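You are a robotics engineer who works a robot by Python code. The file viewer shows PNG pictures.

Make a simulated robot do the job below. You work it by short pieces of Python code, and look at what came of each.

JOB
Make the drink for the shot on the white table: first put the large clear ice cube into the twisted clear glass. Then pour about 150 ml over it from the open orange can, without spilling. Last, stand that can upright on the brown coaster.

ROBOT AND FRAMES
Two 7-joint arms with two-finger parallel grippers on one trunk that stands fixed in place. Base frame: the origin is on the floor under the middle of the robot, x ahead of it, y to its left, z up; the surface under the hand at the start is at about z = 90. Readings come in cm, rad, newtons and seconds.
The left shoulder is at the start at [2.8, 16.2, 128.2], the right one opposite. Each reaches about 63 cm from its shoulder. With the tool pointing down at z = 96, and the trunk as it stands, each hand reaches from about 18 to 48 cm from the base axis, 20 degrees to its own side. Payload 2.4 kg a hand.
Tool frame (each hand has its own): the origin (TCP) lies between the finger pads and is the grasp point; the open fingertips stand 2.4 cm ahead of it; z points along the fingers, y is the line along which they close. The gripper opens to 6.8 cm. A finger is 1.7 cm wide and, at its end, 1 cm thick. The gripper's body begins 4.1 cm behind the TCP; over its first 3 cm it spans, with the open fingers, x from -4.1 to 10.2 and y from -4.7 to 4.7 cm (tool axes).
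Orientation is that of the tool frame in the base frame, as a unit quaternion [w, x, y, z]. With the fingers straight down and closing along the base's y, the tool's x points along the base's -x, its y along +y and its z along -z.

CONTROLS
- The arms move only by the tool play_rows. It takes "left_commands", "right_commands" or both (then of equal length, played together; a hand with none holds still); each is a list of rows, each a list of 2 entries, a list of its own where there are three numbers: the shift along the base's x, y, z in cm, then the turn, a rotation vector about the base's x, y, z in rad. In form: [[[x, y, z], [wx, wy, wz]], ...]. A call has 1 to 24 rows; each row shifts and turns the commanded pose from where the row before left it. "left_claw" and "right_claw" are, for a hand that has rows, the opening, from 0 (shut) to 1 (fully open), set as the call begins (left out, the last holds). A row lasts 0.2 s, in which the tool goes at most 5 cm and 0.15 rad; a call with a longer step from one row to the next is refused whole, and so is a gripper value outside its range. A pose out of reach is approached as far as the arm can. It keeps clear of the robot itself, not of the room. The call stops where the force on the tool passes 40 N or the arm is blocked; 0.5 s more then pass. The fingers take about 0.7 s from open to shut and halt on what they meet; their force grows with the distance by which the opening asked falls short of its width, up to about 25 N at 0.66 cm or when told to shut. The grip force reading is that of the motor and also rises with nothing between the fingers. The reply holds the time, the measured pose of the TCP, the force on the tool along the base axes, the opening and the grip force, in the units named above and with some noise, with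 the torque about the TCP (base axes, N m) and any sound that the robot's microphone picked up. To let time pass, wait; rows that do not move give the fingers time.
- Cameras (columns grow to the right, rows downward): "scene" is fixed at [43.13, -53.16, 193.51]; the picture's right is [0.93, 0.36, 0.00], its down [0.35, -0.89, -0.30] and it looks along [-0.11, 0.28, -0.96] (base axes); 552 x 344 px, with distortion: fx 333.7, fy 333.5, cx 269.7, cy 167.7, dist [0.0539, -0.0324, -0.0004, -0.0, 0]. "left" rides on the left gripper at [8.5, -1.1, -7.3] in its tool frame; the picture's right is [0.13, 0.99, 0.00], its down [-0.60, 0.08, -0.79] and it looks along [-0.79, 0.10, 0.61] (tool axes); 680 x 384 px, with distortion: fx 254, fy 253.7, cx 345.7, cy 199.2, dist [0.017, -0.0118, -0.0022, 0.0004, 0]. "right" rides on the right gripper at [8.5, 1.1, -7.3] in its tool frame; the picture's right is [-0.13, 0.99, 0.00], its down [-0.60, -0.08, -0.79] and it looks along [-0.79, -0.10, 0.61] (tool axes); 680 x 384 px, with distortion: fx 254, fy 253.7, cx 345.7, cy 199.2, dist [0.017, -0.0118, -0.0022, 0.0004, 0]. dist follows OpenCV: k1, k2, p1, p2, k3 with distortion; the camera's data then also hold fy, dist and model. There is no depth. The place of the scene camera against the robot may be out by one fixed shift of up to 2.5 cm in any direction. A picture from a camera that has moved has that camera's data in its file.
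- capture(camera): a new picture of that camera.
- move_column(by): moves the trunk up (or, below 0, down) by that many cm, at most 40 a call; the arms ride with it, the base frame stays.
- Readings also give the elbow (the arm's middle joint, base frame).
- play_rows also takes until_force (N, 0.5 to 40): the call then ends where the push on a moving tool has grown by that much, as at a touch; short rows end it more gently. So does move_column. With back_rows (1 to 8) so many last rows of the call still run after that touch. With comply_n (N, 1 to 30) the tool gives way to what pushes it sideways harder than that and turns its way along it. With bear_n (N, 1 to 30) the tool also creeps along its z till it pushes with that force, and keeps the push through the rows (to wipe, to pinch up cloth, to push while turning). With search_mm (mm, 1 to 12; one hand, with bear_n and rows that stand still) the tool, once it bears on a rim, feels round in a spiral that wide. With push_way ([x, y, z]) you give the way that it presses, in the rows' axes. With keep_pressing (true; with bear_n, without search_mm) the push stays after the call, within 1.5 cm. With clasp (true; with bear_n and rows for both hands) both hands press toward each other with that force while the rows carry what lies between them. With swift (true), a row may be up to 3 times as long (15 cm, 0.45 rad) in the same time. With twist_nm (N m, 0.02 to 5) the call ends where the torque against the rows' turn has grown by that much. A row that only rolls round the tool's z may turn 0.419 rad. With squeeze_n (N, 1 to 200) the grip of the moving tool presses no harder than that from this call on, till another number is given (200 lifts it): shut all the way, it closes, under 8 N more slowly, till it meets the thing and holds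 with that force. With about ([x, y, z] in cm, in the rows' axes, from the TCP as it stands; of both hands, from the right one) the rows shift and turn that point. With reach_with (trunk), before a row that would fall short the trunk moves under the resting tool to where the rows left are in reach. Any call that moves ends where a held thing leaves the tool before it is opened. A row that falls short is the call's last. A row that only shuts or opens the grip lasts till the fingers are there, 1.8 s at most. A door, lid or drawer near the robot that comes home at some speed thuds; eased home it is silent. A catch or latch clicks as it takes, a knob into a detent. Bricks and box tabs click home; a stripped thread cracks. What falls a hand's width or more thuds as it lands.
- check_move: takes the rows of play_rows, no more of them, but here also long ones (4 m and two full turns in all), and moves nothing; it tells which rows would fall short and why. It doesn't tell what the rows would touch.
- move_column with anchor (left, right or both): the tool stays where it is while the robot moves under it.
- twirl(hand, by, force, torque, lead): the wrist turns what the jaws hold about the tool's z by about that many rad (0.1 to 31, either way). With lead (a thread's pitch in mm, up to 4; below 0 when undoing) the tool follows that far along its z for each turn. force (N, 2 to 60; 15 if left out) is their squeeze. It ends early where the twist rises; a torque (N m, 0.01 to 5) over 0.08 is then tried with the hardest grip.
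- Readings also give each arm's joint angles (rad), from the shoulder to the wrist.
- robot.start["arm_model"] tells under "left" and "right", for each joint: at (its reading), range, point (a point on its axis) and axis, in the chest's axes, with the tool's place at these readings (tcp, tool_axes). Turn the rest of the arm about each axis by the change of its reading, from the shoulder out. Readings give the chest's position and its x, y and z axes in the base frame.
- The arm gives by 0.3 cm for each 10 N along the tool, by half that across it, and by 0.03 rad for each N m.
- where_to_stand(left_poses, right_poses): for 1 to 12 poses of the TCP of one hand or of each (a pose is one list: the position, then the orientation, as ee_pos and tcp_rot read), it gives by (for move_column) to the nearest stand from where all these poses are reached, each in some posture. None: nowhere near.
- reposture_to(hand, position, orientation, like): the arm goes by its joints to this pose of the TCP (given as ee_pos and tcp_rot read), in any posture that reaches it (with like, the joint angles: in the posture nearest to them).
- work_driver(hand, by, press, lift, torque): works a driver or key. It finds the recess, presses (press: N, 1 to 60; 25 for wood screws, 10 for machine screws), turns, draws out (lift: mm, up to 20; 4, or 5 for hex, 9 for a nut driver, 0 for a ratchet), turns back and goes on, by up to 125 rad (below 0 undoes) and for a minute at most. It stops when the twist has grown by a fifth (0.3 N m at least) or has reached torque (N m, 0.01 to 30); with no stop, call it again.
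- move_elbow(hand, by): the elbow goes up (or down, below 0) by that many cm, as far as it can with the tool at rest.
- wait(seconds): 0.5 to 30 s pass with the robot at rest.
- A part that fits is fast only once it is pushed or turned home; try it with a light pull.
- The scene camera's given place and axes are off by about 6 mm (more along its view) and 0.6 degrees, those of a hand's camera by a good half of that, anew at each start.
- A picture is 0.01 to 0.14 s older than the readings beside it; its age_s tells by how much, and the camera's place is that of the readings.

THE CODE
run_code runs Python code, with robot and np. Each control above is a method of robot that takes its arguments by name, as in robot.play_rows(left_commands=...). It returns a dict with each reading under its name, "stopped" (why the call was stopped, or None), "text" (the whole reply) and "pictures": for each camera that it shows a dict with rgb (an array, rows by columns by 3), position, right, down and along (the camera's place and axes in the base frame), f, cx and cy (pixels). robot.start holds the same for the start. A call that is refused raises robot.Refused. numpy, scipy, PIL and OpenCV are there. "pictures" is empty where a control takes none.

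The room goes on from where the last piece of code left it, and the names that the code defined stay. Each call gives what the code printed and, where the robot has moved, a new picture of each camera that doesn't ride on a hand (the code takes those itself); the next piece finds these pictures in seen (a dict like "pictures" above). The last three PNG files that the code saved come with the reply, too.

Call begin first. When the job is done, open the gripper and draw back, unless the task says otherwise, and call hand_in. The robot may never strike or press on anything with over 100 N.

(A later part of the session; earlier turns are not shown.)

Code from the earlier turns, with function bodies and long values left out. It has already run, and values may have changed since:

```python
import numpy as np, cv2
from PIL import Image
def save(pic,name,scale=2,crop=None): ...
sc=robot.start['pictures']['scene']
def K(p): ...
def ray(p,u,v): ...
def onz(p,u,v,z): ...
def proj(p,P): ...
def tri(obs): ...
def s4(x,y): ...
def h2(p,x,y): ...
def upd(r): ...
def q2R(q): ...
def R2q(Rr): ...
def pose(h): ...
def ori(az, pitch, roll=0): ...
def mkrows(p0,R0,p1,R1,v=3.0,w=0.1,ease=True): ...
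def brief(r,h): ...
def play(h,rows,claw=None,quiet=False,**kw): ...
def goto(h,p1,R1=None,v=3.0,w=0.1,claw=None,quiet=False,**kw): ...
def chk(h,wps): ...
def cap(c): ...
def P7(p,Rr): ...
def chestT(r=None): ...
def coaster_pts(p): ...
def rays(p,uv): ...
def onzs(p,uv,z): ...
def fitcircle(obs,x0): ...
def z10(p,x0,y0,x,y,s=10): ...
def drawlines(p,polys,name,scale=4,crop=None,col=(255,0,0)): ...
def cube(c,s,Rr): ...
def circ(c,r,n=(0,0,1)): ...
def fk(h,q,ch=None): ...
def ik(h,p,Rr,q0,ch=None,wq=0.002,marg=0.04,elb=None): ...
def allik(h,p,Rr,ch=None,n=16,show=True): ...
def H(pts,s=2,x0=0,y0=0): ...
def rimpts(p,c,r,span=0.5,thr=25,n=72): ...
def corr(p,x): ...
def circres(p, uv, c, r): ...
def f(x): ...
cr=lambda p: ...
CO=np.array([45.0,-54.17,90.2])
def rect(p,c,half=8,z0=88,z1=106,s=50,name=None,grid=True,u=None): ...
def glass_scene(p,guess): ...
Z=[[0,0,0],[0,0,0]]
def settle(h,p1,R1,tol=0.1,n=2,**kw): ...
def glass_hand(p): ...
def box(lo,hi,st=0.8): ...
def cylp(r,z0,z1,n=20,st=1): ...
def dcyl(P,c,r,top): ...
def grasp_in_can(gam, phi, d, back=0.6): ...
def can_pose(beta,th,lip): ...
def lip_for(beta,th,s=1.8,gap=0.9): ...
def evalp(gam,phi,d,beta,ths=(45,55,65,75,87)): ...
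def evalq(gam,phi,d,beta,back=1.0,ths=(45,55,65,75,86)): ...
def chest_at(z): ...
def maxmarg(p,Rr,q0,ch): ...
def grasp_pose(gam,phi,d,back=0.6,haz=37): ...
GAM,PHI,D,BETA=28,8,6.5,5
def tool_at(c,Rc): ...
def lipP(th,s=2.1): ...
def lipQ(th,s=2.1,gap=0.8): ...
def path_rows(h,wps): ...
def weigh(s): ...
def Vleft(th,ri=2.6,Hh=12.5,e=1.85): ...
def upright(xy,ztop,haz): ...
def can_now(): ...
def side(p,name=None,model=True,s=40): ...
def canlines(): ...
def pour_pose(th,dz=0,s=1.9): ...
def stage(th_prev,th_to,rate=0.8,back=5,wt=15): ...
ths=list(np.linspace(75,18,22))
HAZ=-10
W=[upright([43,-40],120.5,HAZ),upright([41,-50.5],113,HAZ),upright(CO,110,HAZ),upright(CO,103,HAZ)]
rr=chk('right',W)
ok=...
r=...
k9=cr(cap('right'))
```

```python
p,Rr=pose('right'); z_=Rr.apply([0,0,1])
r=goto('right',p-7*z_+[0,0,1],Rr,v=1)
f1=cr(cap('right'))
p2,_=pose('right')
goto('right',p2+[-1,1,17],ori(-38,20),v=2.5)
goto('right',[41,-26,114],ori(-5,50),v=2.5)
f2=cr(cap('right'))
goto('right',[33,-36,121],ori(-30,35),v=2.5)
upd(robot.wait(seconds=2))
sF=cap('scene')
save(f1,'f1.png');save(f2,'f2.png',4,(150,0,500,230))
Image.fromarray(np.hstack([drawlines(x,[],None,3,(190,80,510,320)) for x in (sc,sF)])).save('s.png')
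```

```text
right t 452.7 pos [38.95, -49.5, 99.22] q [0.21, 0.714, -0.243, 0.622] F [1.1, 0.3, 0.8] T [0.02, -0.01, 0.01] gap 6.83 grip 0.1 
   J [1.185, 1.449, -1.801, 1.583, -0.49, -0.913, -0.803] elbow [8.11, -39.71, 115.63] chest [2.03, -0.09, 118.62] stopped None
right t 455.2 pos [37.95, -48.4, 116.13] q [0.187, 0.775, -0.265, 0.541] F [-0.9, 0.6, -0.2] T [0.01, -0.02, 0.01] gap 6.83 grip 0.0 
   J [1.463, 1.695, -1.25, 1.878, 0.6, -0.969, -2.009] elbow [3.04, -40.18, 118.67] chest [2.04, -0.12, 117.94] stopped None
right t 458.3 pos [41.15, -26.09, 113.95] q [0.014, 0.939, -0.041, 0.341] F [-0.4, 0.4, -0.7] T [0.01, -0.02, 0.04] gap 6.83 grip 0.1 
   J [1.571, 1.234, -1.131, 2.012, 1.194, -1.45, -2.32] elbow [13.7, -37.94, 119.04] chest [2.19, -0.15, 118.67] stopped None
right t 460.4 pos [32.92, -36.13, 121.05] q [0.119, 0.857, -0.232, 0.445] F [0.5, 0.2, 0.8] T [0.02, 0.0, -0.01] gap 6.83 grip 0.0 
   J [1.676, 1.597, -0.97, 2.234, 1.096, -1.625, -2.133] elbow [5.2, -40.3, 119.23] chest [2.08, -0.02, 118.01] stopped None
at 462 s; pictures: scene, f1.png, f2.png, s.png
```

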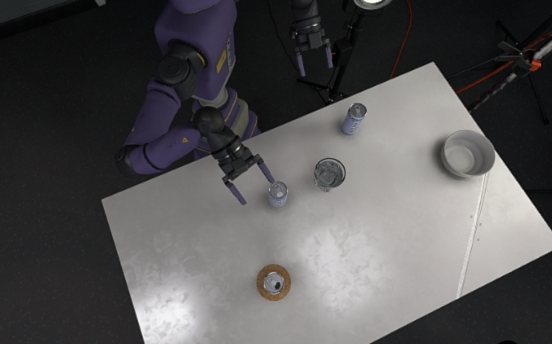

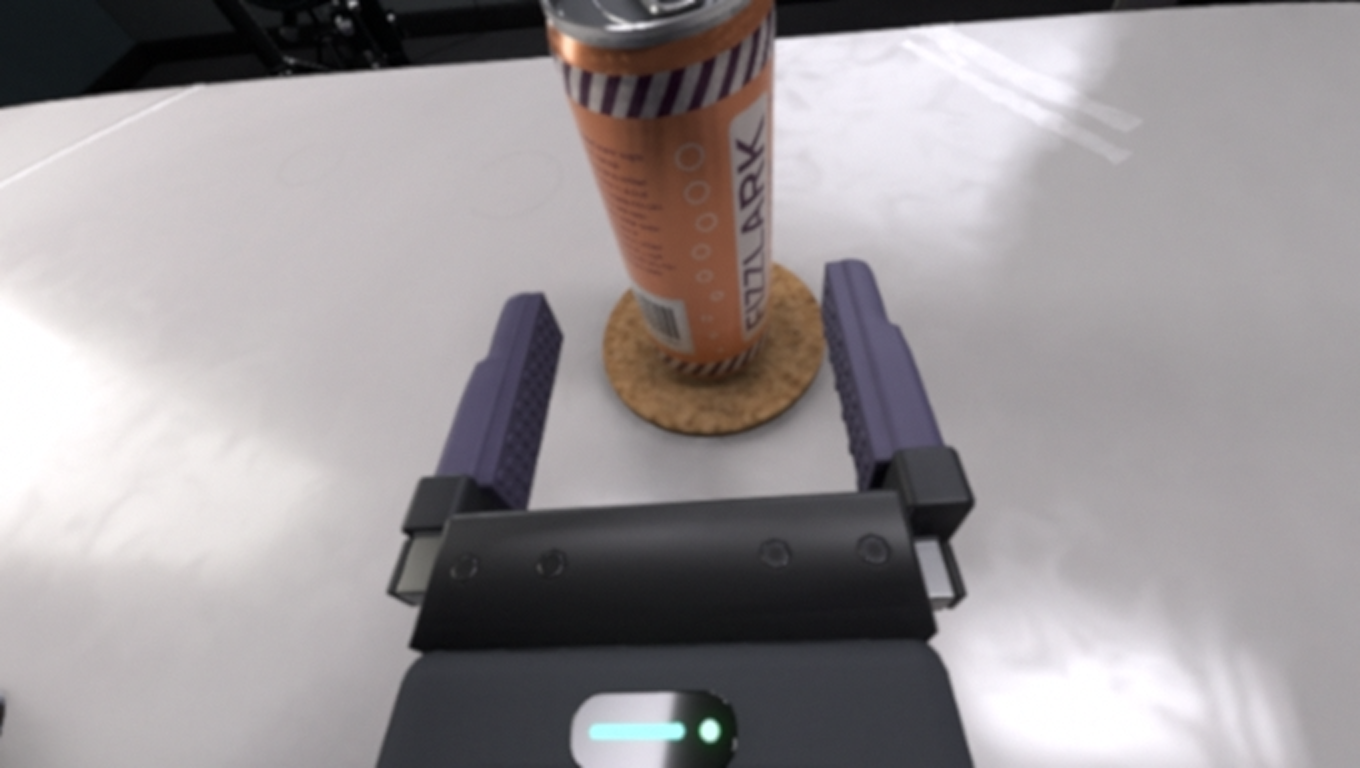

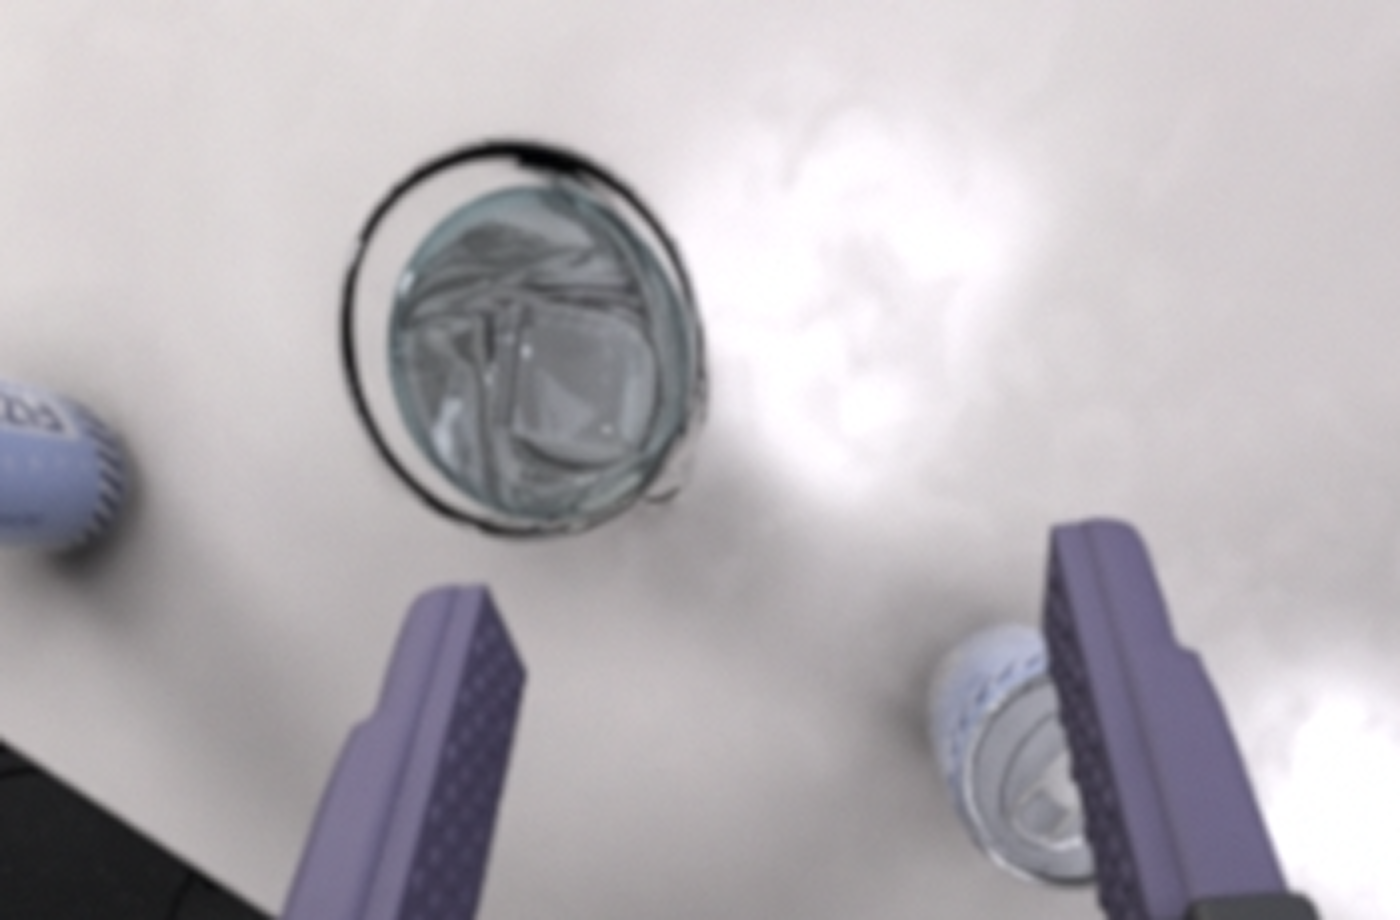

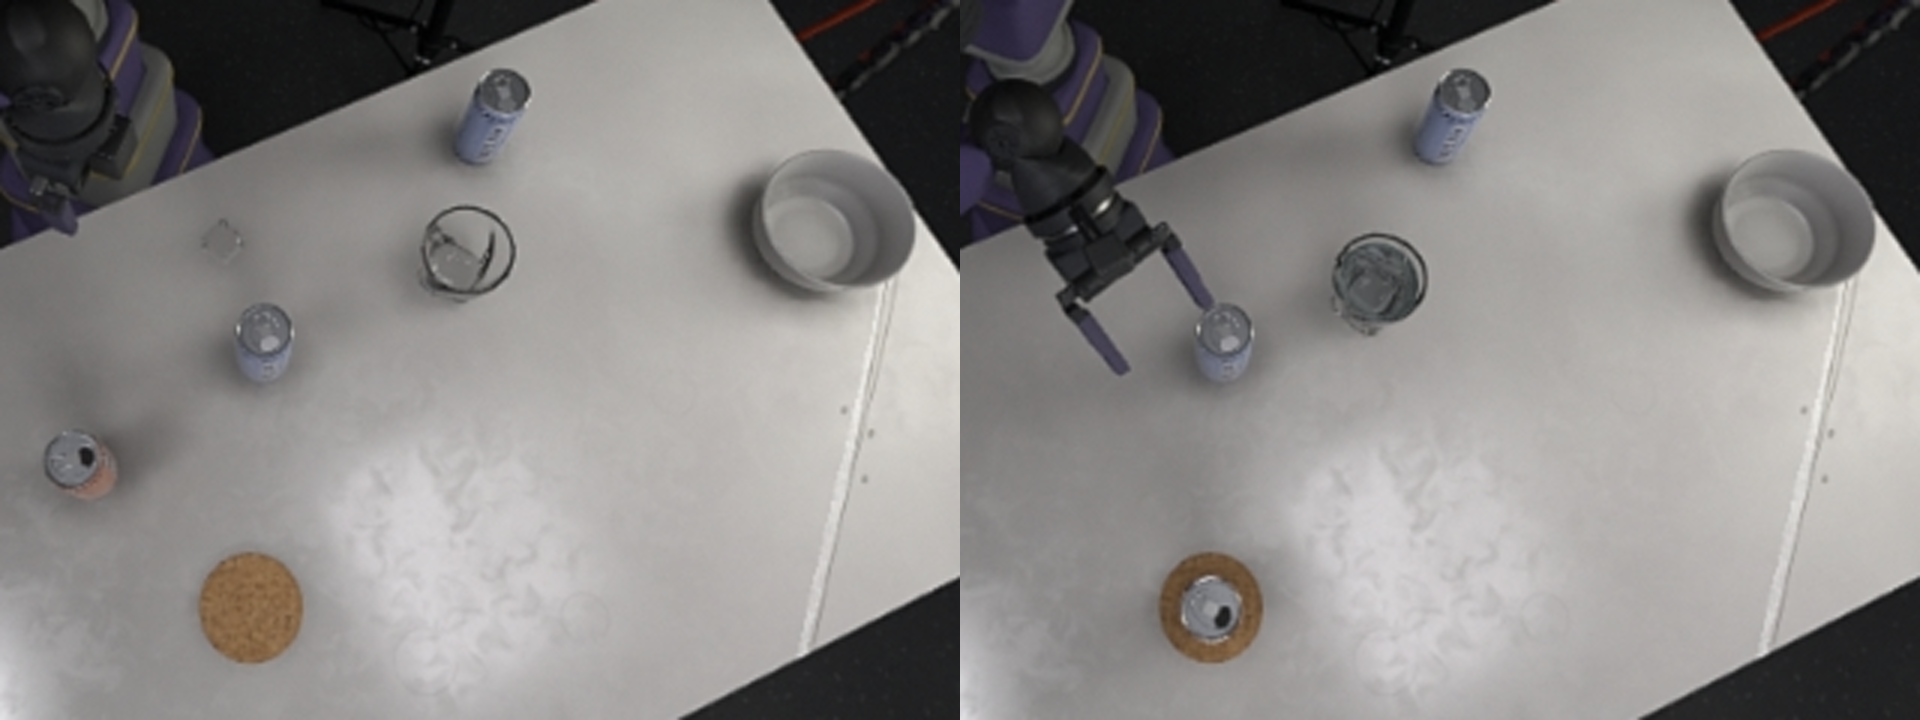

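Request:
hand_in()

```text
Handed in.
```

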